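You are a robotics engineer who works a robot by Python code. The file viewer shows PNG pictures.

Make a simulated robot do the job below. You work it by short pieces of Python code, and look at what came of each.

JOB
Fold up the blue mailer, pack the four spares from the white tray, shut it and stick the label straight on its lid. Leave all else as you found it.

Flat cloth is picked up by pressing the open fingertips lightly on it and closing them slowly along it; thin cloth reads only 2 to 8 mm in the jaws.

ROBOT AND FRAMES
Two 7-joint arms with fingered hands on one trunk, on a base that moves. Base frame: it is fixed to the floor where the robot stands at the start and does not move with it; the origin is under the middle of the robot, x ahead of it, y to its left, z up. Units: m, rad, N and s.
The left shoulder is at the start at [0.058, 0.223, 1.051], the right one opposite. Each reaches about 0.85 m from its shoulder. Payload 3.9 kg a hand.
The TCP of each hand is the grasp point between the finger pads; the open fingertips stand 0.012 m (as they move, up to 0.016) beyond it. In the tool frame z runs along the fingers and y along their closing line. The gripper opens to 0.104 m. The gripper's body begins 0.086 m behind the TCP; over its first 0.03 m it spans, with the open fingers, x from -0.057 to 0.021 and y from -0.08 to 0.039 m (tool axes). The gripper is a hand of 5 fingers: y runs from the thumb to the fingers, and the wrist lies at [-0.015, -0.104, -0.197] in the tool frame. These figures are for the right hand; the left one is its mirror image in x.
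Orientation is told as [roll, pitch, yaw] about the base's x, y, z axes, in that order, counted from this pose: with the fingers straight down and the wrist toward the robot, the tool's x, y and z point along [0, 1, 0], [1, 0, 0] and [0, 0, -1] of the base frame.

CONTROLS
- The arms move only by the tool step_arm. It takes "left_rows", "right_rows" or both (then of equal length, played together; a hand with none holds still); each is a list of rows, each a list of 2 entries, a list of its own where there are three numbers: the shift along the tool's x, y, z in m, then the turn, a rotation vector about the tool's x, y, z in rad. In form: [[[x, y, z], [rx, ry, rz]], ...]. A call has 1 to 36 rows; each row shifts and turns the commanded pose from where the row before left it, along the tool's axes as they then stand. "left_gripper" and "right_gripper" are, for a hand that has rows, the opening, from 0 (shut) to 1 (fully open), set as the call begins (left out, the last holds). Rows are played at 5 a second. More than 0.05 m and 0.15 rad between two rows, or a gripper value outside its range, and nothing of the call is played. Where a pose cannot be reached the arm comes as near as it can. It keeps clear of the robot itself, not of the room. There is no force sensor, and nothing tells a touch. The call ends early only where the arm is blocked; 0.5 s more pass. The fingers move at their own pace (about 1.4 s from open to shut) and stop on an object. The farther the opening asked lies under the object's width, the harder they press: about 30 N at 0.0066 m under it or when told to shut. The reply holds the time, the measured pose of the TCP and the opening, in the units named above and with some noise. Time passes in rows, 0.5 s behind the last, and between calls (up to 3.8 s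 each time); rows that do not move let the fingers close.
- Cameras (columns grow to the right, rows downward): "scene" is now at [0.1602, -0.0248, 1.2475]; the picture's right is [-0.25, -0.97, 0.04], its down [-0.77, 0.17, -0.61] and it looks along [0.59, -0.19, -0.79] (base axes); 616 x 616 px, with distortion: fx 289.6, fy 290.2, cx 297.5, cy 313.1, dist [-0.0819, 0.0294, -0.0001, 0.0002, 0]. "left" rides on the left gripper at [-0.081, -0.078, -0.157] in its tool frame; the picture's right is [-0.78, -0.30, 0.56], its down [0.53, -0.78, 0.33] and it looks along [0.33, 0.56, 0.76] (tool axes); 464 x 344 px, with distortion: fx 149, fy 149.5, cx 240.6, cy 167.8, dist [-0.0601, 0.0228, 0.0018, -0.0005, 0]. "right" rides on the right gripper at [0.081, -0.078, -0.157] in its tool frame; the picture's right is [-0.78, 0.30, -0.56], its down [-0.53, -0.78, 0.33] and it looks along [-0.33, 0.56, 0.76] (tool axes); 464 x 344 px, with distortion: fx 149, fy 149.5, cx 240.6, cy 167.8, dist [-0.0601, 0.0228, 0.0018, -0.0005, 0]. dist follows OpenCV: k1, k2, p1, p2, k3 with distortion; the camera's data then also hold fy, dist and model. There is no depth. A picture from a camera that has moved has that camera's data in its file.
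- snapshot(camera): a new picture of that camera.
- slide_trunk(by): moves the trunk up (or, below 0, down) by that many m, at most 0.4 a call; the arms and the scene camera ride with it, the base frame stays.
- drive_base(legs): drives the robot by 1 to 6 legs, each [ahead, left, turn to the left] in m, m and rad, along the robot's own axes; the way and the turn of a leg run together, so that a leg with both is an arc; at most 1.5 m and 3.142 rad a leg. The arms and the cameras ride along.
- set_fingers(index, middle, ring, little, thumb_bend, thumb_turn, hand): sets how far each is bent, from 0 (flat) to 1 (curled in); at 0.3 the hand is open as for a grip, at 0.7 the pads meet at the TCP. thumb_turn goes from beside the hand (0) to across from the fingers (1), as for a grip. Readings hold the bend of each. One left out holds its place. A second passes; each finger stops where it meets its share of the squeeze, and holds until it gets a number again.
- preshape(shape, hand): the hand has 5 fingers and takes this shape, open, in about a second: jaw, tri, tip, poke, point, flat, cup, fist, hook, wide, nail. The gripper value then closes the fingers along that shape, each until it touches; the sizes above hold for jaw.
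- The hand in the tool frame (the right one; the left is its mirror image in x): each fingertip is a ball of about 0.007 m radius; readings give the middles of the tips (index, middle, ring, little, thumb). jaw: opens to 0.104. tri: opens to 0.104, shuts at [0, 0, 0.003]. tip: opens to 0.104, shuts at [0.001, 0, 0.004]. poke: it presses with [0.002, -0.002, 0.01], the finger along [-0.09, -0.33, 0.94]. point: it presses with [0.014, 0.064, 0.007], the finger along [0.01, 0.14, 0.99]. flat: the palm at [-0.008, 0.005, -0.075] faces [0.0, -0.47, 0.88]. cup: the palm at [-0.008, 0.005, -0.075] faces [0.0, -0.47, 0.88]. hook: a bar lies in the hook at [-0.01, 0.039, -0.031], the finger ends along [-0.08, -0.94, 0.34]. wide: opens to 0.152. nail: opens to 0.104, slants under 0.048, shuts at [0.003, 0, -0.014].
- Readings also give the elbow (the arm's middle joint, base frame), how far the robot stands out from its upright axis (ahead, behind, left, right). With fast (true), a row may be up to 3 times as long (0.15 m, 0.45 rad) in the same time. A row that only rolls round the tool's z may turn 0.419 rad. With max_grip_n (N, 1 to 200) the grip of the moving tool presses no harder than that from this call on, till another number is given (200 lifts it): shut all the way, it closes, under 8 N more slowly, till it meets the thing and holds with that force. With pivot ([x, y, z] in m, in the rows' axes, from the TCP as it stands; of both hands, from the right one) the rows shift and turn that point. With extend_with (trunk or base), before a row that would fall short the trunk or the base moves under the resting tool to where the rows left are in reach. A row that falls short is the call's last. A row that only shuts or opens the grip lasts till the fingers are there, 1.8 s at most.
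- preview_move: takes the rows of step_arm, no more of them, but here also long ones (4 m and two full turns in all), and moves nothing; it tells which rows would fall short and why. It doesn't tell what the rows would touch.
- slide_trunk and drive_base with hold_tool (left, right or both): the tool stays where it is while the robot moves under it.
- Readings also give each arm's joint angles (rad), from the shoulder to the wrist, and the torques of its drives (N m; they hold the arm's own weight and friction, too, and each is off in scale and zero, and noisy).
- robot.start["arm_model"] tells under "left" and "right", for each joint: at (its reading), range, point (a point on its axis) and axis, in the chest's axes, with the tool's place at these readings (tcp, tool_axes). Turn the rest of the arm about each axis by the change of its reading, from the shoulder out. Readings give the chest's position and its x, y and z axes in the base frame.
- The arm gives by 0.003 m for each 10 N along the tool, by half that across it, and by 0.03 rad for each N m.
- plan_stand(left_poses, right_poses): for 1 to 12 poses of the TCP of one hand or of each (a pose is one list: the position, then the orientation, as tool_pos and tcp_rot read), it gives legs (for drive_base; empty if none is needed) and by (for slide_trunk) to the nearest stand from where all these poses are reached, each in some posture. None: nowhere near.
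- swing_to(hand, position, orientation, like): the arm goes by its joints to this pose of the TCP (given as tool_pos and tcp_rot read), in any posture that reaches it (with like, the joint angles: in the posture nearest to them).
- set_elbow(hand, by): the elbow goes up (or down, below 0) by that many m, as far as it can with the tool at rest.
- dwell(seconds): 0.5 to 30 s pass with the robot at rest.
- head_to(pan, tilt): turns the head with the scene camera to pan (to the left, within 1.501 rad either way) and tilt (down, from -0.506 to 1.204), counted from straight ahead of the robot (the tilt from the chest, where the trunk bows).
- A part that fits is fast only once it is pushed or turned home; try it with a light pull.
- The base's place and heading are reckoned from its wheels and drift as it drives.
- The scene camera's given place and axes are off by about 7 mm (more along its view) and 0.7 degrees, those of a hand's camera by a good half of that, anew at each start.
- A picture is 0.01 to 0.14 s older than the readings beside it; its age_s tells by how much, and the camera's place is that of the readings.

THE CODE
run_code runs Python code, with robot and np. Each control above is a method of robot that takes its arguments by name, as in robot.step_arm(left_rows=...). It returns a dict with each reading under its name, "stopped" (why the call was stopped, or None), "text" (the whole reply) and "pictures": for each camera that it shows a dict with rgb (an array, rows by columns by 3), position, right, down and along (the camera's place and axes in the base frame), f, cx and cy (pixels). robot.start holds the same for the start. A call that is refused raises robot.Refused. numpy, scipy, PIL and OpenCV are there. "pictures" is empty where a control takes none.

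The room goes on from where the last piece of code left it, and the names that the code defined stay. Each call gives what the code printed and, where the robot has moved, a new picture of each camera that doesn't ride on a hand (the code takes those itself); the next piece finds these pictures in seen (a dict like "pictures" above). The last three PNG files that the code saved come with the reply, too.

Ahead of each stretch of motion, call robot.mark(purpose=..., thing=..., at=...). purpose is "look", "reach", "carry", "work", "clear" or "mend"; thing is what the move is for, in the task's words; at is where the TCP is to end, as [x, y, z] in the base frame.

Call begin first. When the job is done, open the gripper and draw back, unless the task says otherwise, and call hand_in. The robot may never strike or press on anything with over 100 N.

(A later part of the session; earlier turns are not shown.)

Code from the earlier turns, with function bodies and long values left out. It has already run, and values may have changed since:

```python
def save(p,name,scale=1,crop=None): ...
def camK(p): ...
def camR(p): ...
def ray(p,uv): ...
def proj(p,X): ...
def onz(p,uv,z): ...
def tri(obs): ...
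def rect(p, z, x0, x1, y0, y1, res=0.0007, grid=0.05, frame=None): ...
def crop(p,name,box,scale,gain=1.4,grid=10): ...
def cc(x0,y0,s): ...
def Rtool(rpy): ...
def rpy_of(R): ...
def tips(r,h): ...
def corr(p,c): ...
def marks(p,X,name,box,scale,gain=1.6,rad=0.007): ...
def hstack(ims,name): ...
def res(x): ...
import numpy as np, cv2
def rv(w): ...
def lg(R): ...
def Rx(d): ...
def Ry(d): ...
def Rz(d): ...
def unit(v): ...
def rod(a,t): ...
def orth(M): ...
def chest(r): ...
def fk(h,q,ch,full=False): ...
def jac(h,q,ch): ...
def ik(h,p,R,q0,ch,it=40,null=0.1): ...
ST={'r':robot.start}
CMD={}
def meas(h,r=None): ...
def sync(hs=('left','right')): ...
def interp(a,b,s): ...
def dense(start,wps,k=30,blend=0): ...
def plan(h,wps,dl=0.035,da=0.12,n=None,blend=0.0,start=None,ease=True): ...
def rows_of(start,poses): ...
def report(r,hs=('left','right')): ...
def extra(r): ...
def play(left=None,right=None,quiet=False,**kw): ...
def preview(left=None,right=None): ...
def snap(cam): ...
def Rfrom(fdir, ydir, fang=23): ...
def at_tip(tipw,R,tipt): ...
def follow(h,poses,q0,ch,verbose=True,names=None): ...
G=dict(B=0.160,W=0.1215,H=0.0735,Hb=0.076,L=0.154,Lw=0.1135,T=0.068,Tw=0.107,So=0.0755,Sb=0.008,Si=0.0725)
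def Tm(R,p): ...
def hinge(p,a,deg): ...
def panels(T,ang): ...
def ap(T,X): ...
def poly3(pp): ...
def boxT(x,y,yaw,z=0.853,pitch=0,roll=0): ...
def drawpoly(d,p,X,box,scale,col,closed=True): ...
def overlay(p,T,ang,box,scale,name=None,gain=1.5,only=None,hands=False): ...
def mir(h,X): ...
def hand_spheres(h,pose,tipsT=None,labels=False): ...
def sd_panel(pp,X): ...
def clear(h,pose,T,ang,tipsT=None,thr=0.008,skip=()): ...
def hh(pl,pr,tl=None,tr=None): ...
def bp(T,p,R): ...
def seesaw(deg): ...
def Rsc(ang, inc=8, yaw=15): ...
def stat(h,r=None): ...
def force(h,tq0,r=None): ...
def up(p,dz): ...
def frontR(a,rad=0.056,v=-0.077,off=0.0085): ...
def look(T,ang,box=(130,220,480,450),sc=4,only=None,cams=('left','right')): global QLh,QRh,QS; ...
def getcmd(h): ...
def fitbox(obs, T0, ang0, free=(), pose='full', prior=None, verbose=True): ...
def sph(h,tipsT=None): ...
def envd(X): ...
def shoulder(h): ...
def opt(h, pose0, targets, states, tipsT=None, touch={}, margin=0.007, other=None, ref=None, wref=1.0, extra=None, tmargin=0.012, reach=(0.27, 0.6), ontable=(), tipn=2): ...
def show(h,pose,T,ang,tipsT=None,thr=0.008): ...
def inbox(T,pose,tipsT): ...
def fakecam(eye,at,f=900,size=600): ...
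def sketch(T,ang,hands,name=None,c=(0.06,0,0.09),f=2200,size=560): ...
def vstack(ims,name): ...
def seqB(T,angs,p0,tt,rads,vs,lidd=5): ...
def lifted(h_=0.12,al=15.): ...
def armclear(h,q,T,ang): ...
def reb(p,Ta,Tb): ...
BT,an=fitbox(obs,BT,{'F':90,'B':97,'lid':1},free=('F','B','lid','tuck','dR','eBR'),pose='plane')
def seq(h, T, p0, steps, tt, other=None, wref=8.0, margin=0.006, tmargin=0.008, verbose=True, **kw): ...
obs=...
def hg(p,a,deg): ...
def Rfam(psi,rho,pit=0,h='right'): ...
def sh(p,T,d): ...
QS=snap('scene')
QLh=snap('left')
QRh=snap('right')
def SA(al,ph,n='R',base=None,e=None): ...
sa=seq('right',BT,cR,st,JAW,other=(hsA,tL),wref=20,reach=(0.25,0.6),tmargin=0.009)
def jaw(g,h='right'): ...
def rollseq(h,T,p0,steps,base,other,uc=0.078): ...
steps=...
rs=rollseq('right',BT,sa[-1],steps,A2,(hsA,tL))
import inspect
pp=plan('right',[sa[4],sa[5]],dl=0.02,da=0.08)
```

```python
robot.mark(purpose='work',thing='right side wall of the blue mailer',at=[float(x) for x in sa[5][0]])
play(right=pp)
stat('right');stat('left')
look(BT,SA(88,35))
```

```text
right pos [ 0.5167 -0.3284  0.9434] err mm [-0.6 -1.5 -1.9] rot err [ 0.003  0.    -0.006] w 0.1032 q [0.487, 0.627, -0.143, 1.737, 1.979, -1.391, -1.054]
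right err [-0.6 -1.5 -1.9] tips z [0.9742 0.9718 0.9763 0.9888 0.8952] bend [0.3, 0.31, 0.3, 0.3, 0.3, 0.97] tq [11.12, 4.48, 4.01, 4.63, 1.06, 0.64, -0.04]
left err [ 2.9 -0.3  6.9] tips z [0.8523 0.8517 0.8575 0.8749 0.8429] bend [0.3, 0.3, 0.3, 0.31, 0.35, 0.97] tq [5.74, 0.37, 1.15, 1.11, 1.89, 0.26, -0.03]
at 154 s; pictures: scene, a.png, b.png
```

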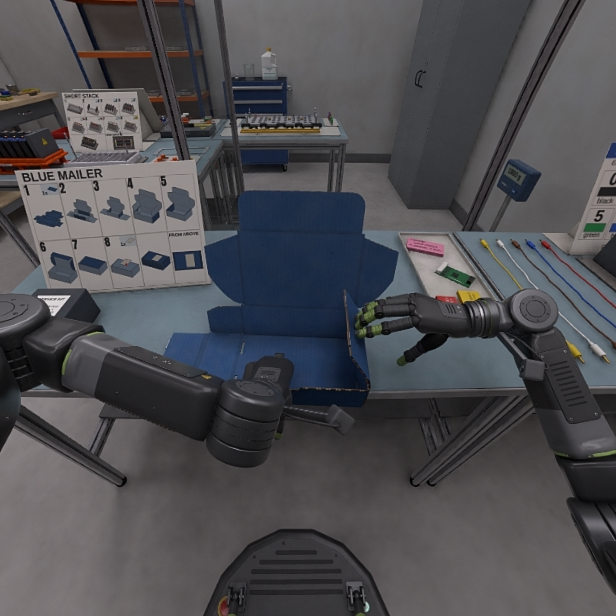

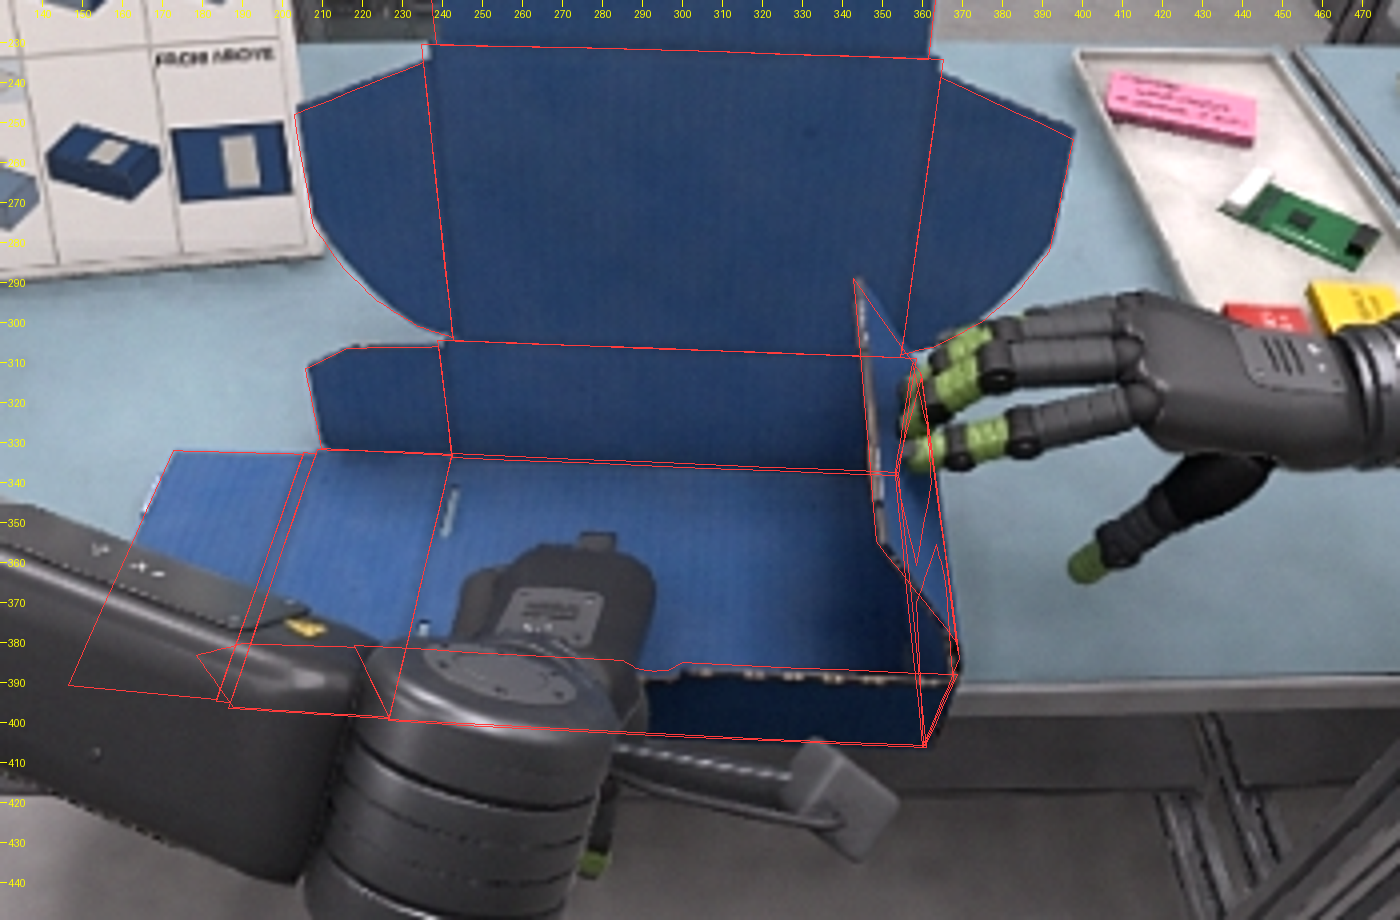

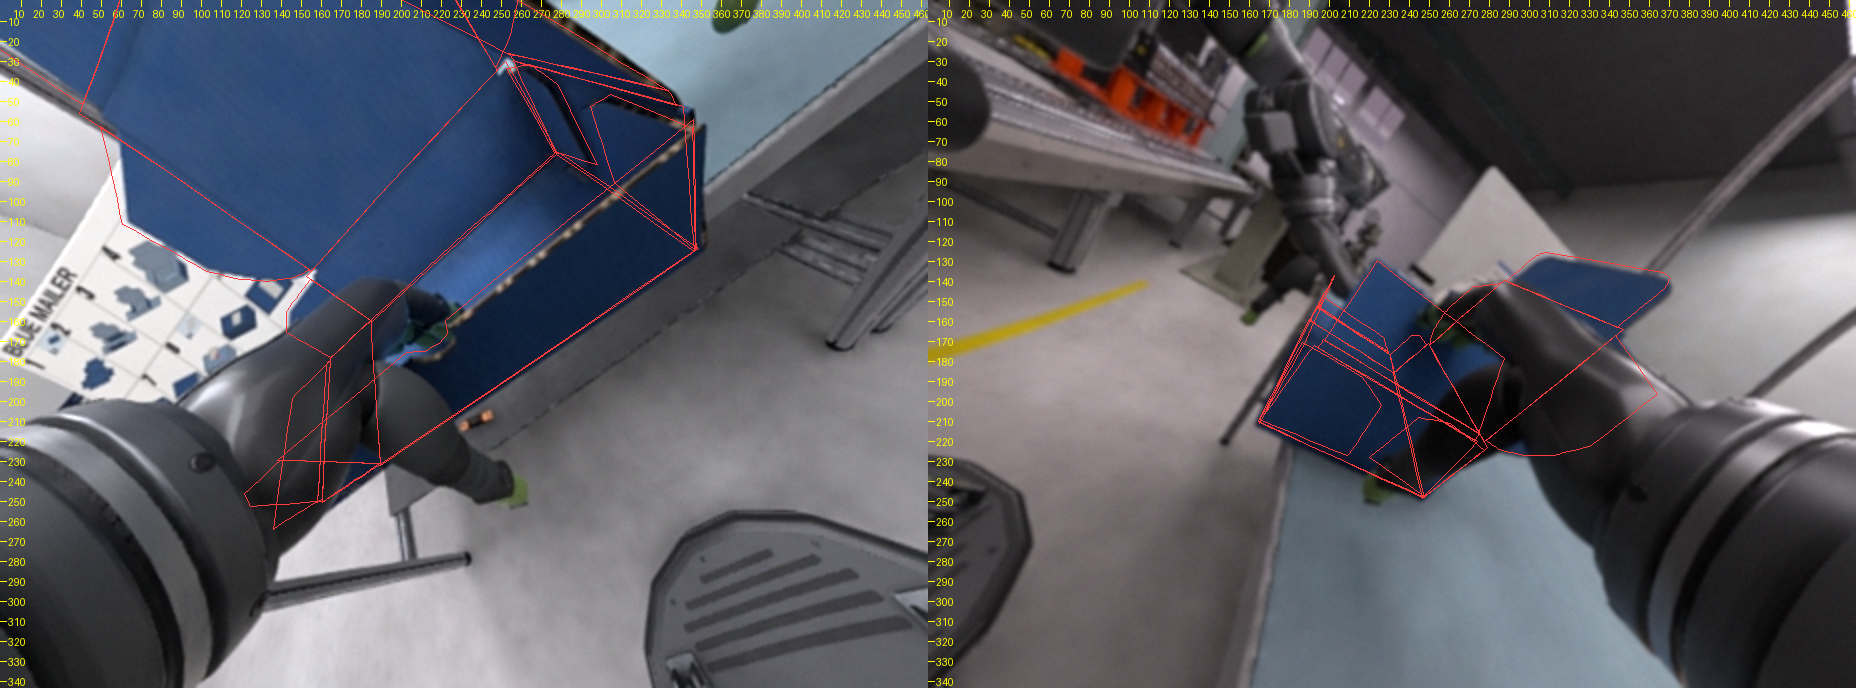

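```python
robot.mark(purpose='work',thing='right inner wall of the blue mailer',at=[float(x) for x in rs[6][0]])
play(right=plan('right',[rs[0],rs[1]],dl=0.016,da=0.07),right_gripper=0.72)
stat('right');stat('left')
look(BT,SA(90,90))
```

```text
right pos [ 0.5204 -0.2739  0.9173] err mm [ 1.3 -0.   0.6] rot err [ 0.007 -0.001  0.001] w 0.0768 q [0.552, 0.56, -0.304, 1.747, 1.812, -1.314, -1.002]
right err [ 1.3 -0.   0.6] tips z [0.933  0.9347 0.9361 0.9472 0.8803] bend [0.41, 0.4, 0.43, 0.44, 0.4, 0.99] tq [11.95, 4.07, 2.96, 4.42, 0.56, 0.35, 0.02]
left err [2.6 0.1 6.9] tips z [0.8523 0.8517 0.8575 0.8749 0.8429] bend [0.3, 0.3, 0.3, 0.31, 0.35, 0.97] tq [6.15, 0.5, 1.35, 1.02, 1.85, 0.3, -0.07]
at 156 s; pictures: scene, a.png, b.png
```

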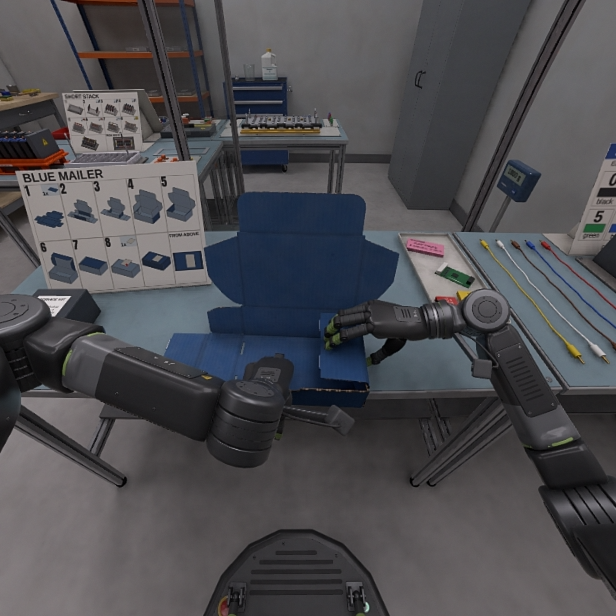

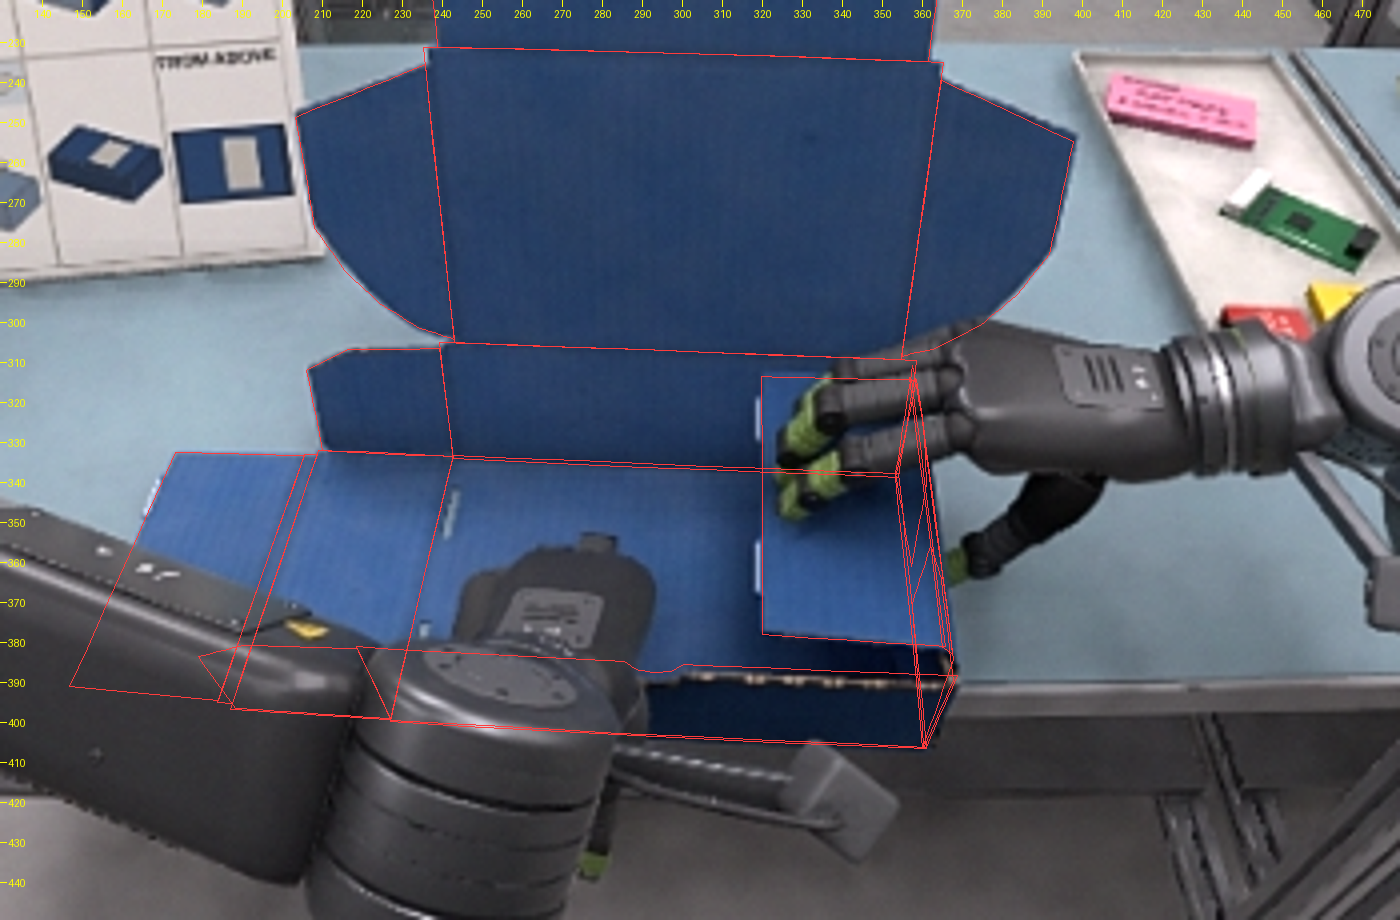

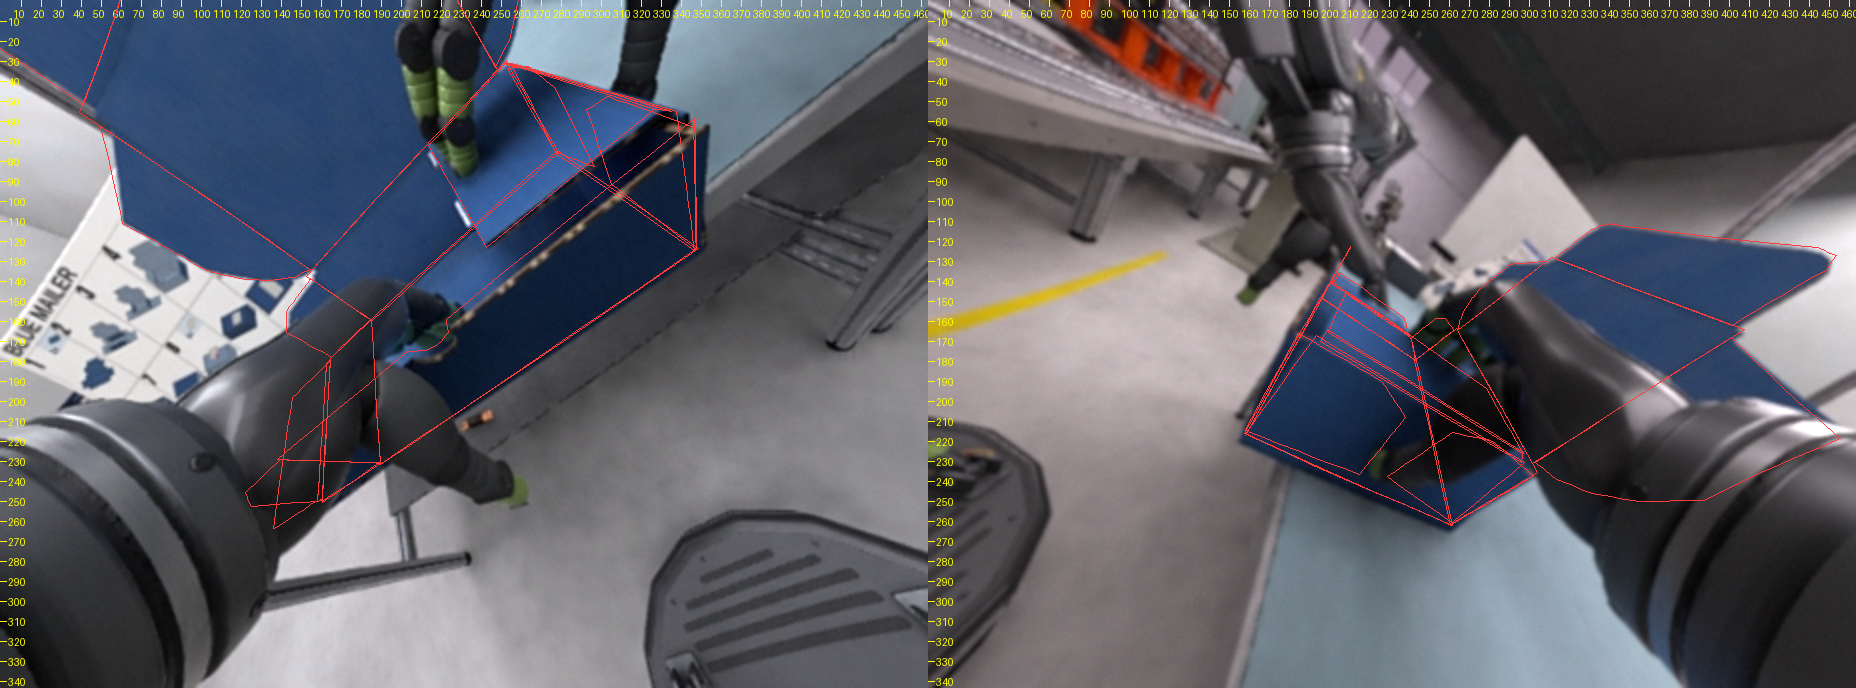

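```python
for i in (2,3,4):
    play(right=plan('right',[rs[i]],n=2 if i!=3 else 2),right_gripper=steps[i][2])
    stat('right')
stat('left')
look(BT,SA(90,150))
```

```text
right pos [ 0.5213 -0.2749  0.9077] err mm [ 2.3 -1.4  2.4] rot err [ 0.003 -0.001  0.002] w 0.0677 q [0.654, 0.593, -0.414, 1.785, 1.667, -1.36, -0.86]
right err [ 2.3 -1.4  2.4] tips z [0.9141 0.9149 0.9158 0.9277 0.8805] bend [0.45, 0.44, 0.48, 0.47, 0.43, 0.99] tq [11.12, 3.98, 2.77, 3.05, -0.06, 0.12, -0.04]
right pos [ 0.5221 -0.2764  0.8942] err mm [ 2.8 -0.1  0. ] rot err [0.003 0.002 0.003] w 0.0591 q [0.761, 0.597, -0.538, 1.808, 1.52, -1.438, -0.733]
right err [ 2.8 -0.1  0. ] tips z [0.8919 0.8921 0.895  0.9058 0.8766] bend [0.47, 0.46, 0.48, 0.5, 0.48, 1.0] tq [12.22, 3.55, 4.36, 2.78, 0.3, 0.22, -0.08]
right pos [ 0.5212 -0.2801  0.8933] err mm [1.3 3.7 6.3] rot err [ 0.022 -0.005  0.003] w 0.0558 q [0.841, 0.586, -0.616, 1.817, 1.436, -1.513, -0.656]
right err [1.3 3.7 6.3] tips z [0.8851 0.8855 0.8899 0.9003 0.8811] bend [0.47, 0.47, 0.49, 0.51, 0.5, 1.0] tq [7.74, 5.99, 1.78, 0.01, -1.36, -1.55, -0.23]
left err [ 1.7 -0.1  7.8] tips z [0.8532 0.8536 0.8583 0.8757 0.8439] bend [0.3, 0.3, 0.3, 0.31, 0.35, 0.97] tq [6.12, 1.2, 1.18, 1.25, 1.81, 0.01, -0.04]
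at 161 s; pictures: scene, a.png, b.png
```

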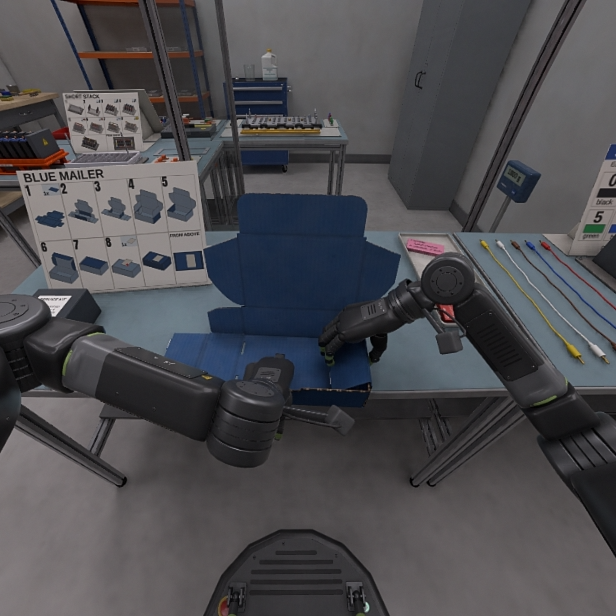

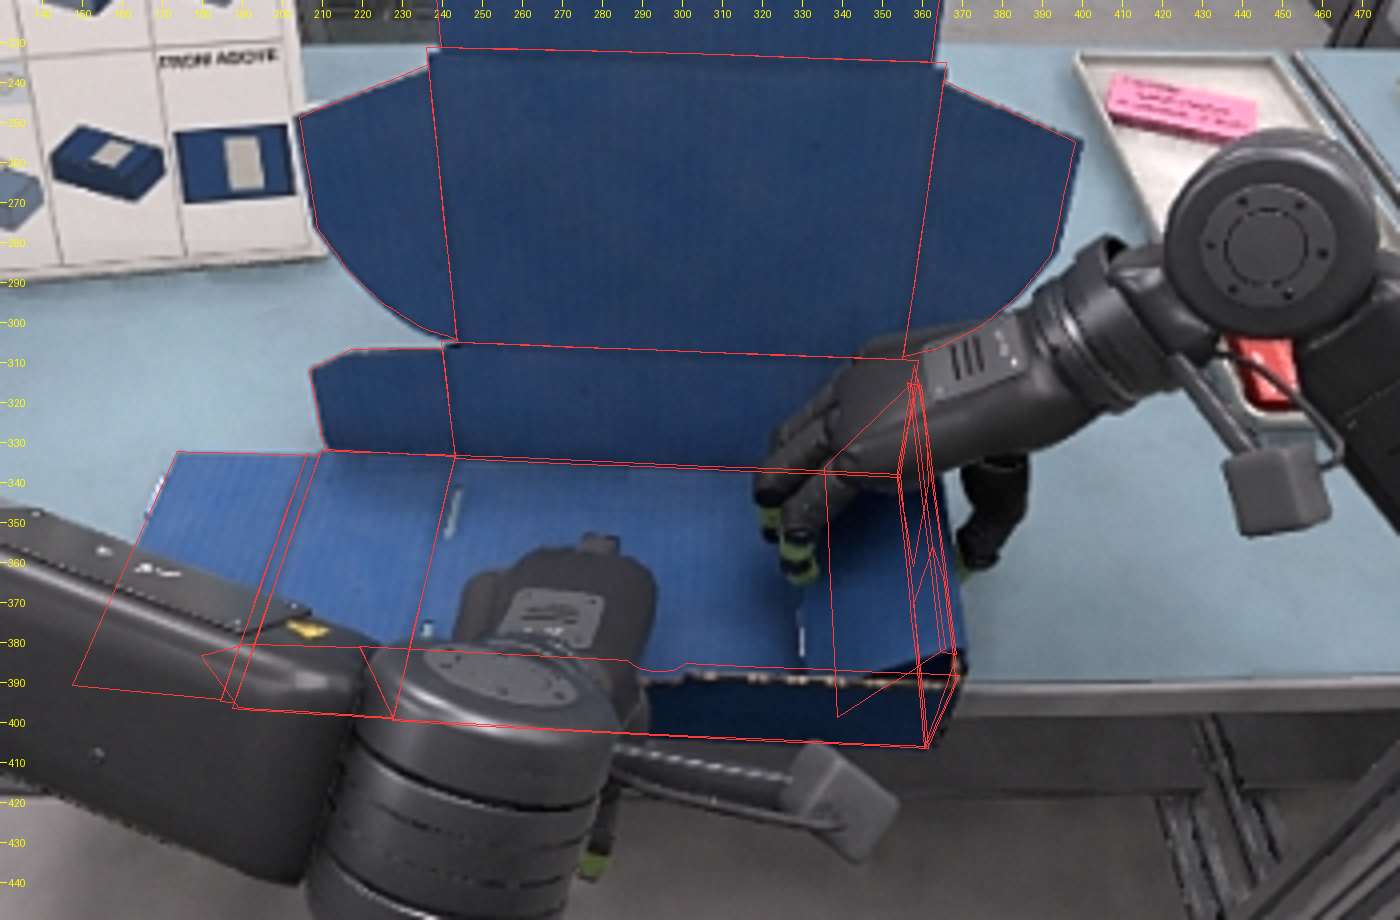

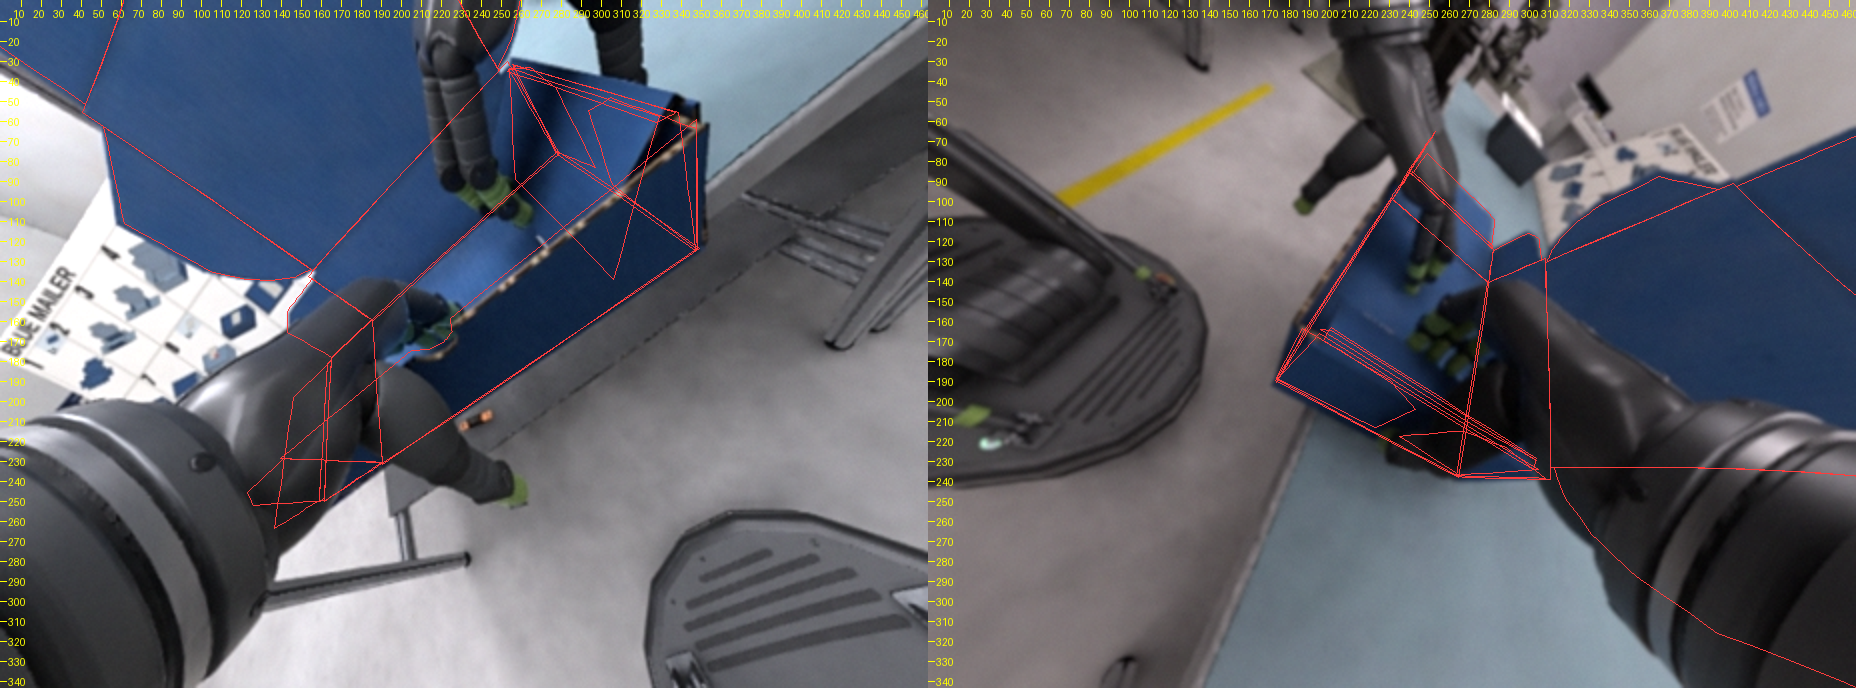

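```python
crop(QLh,'a.png',(200,0,380,150),8,gain=2.2)
crop(QRh,'b.png',(150,90,350,270),7,gain=2.2)
crop(QS,'c.png',(300,280,400,420),10,gain=2.0)
r=ST['r'];print(inbox(BT,meas('right'),np.array(r['right_fingertips'])))
print(show('right',meas('right'),BT,SA(88,137),np.array(r['right_fingertips']),thr=0.015))
print(r['text'])
```

```text
[[ 0.0655 -0.0632  0.0388]
 [ 0.0833 -0.0625  0.0392]
 [ 0.0992 -0.0654  0.0436]
 [ 0.1139 -0.0685  0.054 ]
 [ 0.0726 -0.1332  0.0348]]
eFR:t 2 eBR:t 14 sR:t 3 bR:t 5 iR:f0 4
time: 161.1
left_tool_pos: [0.4412, -0.1633, 0.8583]
left_tcp_rot: [-0.001, -0.099, 0.035]
left_width: 0.0977
left_shape: jaw
left_bend: [0.3, 0.3, 0.3, 0.31, 0.35, 0.97]
left_fingertips: [[-0.0062, 0.057, 0.0038], [0.0096, 0.0599, 0.0036], [0.0267, 0.0602, -0.0011], [0.0426, 0.0571, -0.0189], [-0.0001, -0.0601, 0.0015]]
left_joint angles: [1.457, 0.433, -1.77, 2.288, 0.538, -1.641, 1.791]
left_joint torques: [6.12, 1.2, 1.18, 1.25, 1.81, 0.01, -0.04]
left_elbow: [0.352, 0.1465, 1.0785]
right_tool_pos: [0.5212, -0.2801, 0.8933]
right_tcp_rot: [-0.007, -0.064, 1.653]
right_width: 0.0558
right_shape: jaw
right_bend: [0.47, 0.47, 0.49, 0.51, 0.5, 1.0]
right_fingertips: [[0.0071, 0.0374, 0.0035], [-0.0108, 0.0381, 0.0033], [-0.0267, 0.0354, -0.0012], [-0.0414, 0.0329, -0.0116], [0.0001, -0.0327, 0.0031]]
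right_joint angles: [0.841, 0.586, -0.616, 1.817, 1.436, -1.513, -0.656]
right_joint torques: [7.74, 5.99, 1.78, 0.01, -1.36, -1.55, -0.23]
right_elbow: [0.3619, -0.5961, 0.9505]
right joints allow a turn about the tool's z of: [1.745, -2.618]
trunk travel left (down, up): [-0.255, 0.137]
robot x, y, heading: [0.0703, -0.237, 0.142]
stands out: [0.501, 0.392, 0.409, 0.473]
chest position: [0.063, -0.2396, 1.14]
chest axes: [[0.9882, 0.1379, -0.0673], [-0.1382, 0.9904, -0.0002], [0.0666, 0.0095, 0.9977]]
head pan, tilt: [0.002, 0.723]
at 161 s; pictures: a.png, b.png, c.png
```

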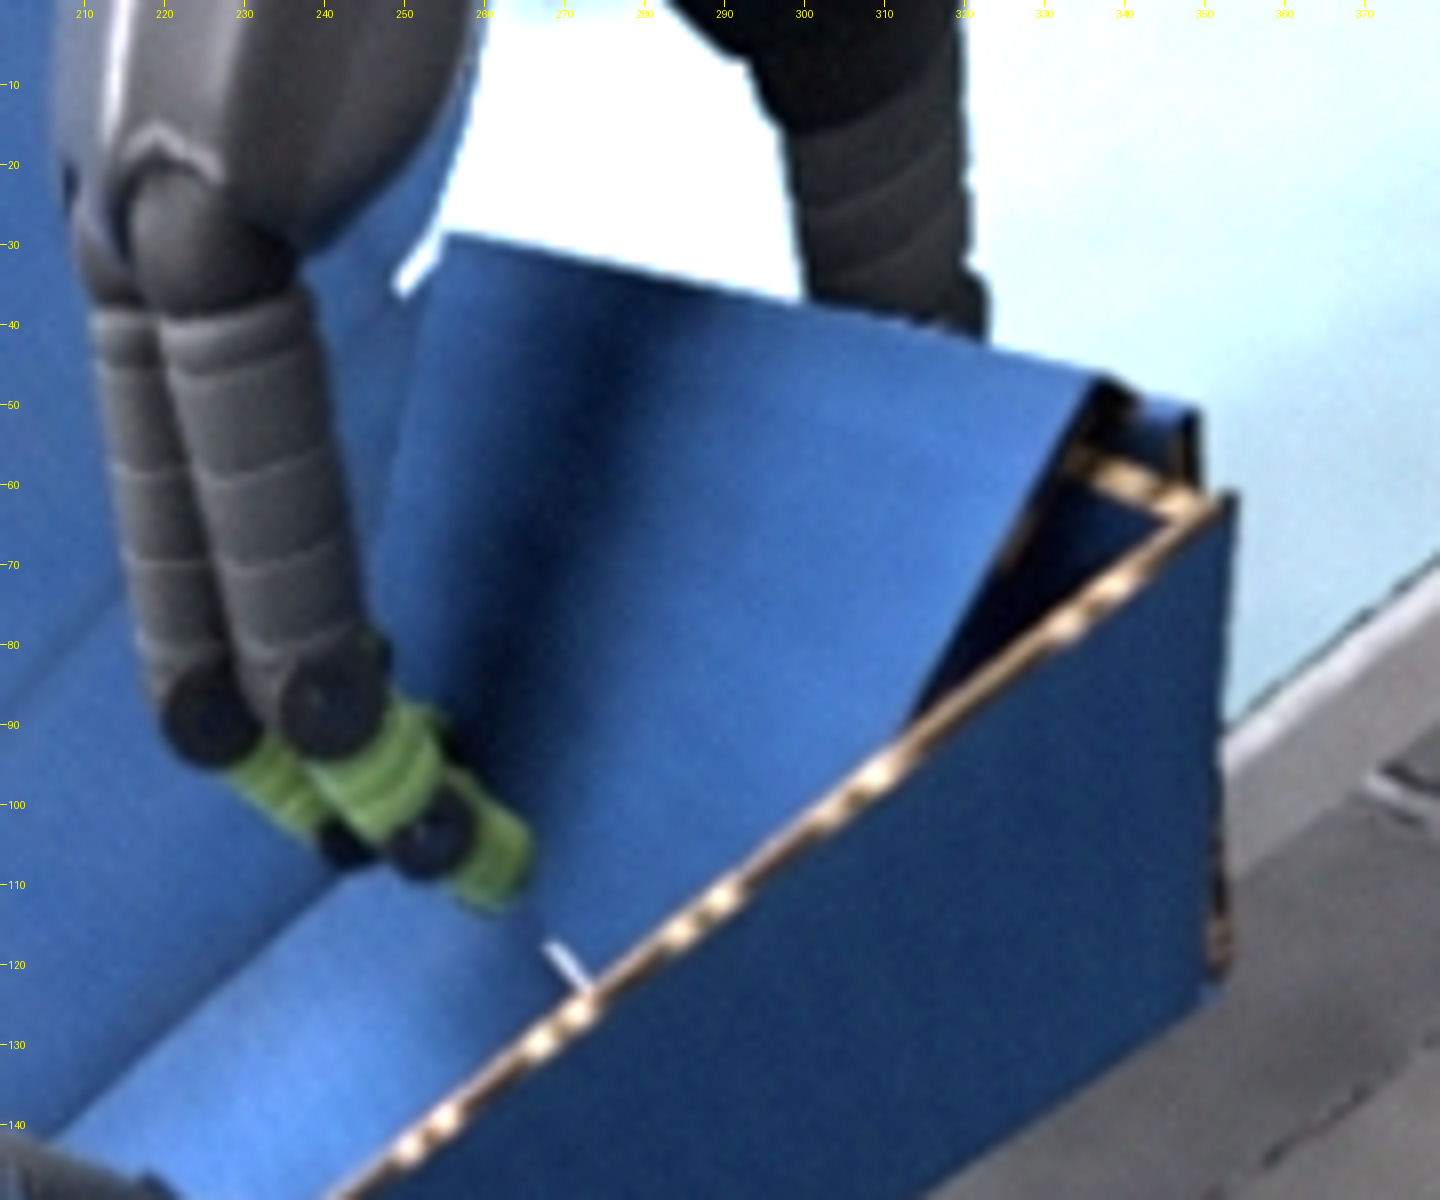

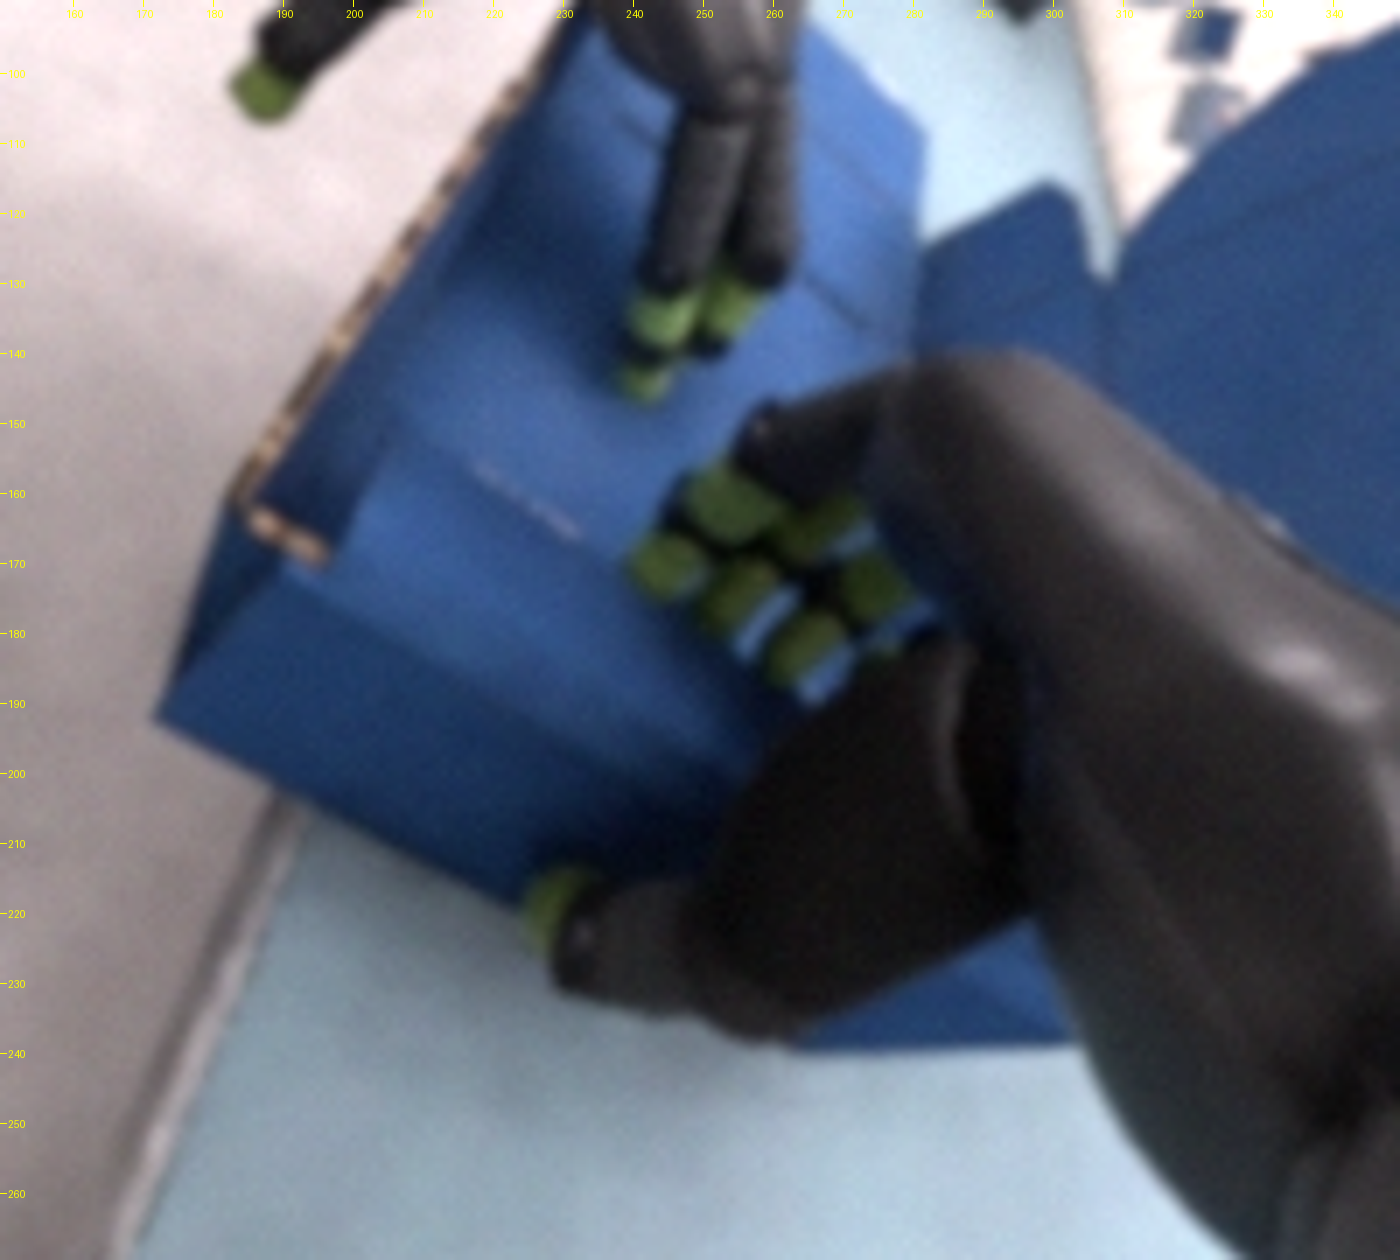

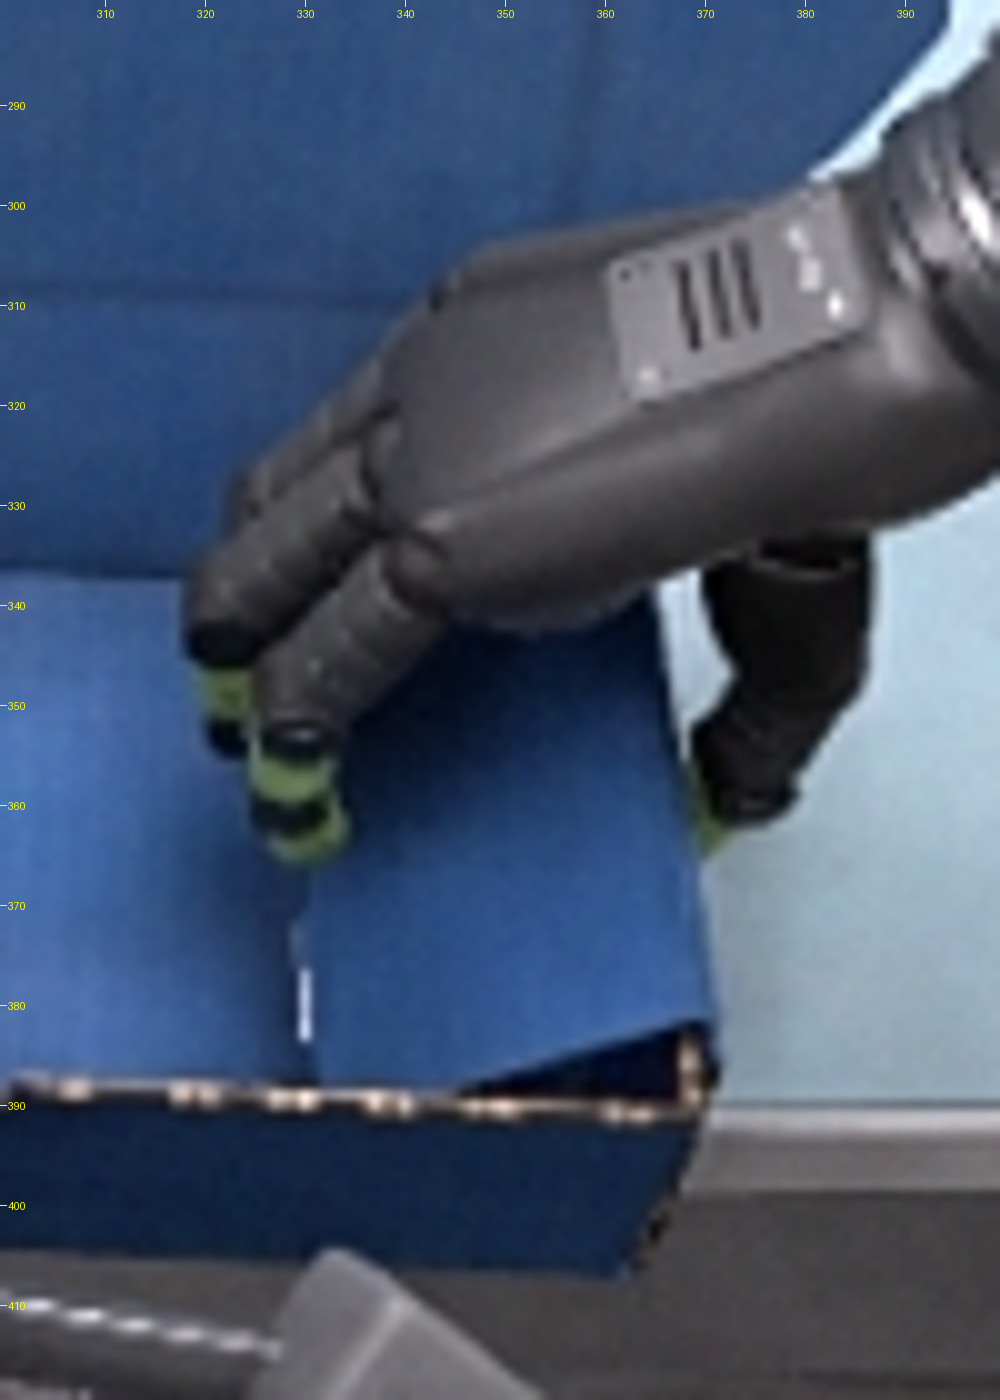

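```python
an=SA(88,137);P=panels(np.eye(4),an)
for k in ('eBR','eFR','sR','bR','iR','F','B'):
    print(k,len(P[k]),np.round(ap(P[k][0],np.array([list(x)+[0]*(3-len(x)) for x in P[k][1]])),4).tolist())
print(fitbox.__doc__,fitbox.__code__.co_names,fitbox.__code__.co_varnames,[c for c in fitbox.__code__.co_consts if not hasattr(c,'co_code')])
for k in ('eBR','eFR','sR','bR','iR'): print(k,P[k][1])
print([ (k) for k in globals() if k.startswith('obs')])
```

```text
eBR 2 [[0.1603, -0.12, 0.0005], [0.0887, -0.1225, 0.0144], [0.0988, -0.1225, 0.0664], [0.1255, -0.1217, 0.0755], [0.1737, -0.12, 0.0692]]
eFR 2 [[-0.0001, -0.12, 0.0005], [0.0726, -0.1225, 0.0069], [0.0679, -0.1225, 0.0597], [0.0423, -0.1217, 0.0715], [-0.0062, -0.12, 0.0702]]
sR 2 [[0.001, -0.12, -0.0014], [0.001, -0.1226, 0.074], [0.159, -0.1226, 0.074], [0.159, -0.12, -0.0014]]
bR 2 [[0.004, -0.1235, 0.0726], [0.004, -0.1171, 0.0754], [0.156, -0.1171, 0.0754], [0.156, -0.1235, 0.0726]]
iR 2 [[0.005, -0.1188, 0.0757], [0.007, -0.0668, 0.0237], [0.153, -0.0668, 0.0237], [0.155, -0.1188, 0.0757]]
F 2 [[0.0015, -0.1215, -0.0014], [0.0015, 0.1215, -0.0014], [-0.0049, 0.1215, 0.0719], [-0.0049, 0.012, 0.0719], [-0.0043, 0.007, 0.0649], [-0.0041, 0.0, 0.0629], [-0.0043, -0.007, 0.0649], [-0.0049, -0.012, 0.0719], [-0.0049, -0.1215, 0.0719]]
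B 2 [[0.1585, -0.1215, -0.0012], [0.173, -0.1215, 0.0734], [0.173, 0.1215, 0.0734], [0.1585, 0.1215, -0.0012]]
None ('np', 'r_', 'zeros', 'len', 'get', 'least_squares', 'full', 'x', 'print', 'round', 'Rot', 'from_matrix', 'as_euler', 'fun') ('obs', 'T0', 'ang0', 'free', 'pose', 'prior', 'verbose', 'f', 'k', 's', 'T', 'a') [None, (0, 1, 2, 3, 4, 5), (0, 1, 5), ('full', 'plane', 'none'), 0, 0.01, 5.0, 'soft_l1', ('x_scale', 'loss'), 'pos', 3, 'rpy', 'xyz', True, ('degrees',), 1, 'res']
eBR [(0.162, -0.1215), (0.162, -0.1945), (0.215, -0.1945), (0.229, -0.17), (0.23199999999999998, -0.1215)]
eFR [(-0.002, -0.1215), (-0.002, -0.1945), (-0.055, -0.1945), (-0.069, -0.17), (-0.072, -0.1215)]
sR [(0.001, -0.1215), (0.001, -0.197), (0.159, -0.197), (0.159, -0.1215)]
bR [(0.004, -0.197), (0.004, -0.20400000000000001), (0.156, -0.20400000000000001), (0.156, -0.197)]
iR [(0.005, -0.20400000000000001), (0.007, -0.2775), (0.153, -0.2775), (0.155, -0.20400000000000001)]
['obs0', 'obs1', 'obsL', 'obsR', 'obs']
at 161 s; pictures: none, as the robot has not moved
```

```python
iB=np.linalg.inv(BT)
def T3(*o):
    r=tri(list(o)); 
    X=r[0] if isinstance(r,tuple) else r
    return np.round(ap(iB,X),4), (np.round(r[1],1) if isinstance(r,tuple) else None)
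a=cc(200,0,8);b_=cc(150,90,7);c=cc(300,280,10)
print('bridge/inner front',T3((QLh,a(1100,375)),(QS,c(703,1022))))
print('outer top front',T3((QLh,a(1198,408)),(QS,c(718,1072))))
print('front wall top right',T3((QLh,a(1238,492)),(QRh,b_(228,505)),(QS,c(705,1115))))
print('front wall bottom right',T3((QLh,a(1225,990)),(QRh,b_(153,718)),(QS,c(628,1275))))
print('tab far end',T3((QLh,a(548,942)),(QRh,b_(580,537))))
print('tab near end',T3((QS,c(305,1040)),(QRh,b_(470,465))))
print(obs[:2] if False else type(obs[0]),[type(x) for x in obs[0]], obs[0][1:])
def ov(q,T,an,box,sc,only,name): return overlay(q,T,an,box,sc,name,gain=2.2,only=only)
an=SA(88,137);an.update(bR=45,iR=92)
ov(QLh,BT,an,(230,10,370,140),9,None,'a.png')
```

```text
bridge/inner front (array([ 0.0031, -0.1213,  0.0792]), array([[ 0.6, -0.1],
       [-0.2, -0.1]]))
outer top front (array([-0.004 , -0.1236,  0.0758]), array([[ 0.5, -0.1],
       [-0.1, -0.1]]))
front wall top right (array([-0.0102, -0.1217,  0.072 ]), array([[ 0.4, -0.3],
       [ 0.5,  0. ],
       [ 0. ,  0.2]]))
front wall bottom right (array([-0.    , -0.124 , -0.0025]), array([[-0.9,  0.3],
       [ 0.3, -0.2],
       [ 0.6,  0.3]]))
tab far end (array([ 0.0502, -0.0623,  0.0319]), array([[ 0.1,  0. ],
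       [ 0.1, -0. ]]))
tab near end (array([ 0.0239, -0.0626,  0.0322]), array([[0.2, 0.6],
       [0.8, 0. ]]))
<class 'tuple'> [<class 'dict'>, <class 'str'>, <class 'tuple'>, <class 'tuple'>] ('dR', (0.356, -0.1765), (393.16666666666663, 246.83333333333331))
at 161 s; pictures: a.png
```

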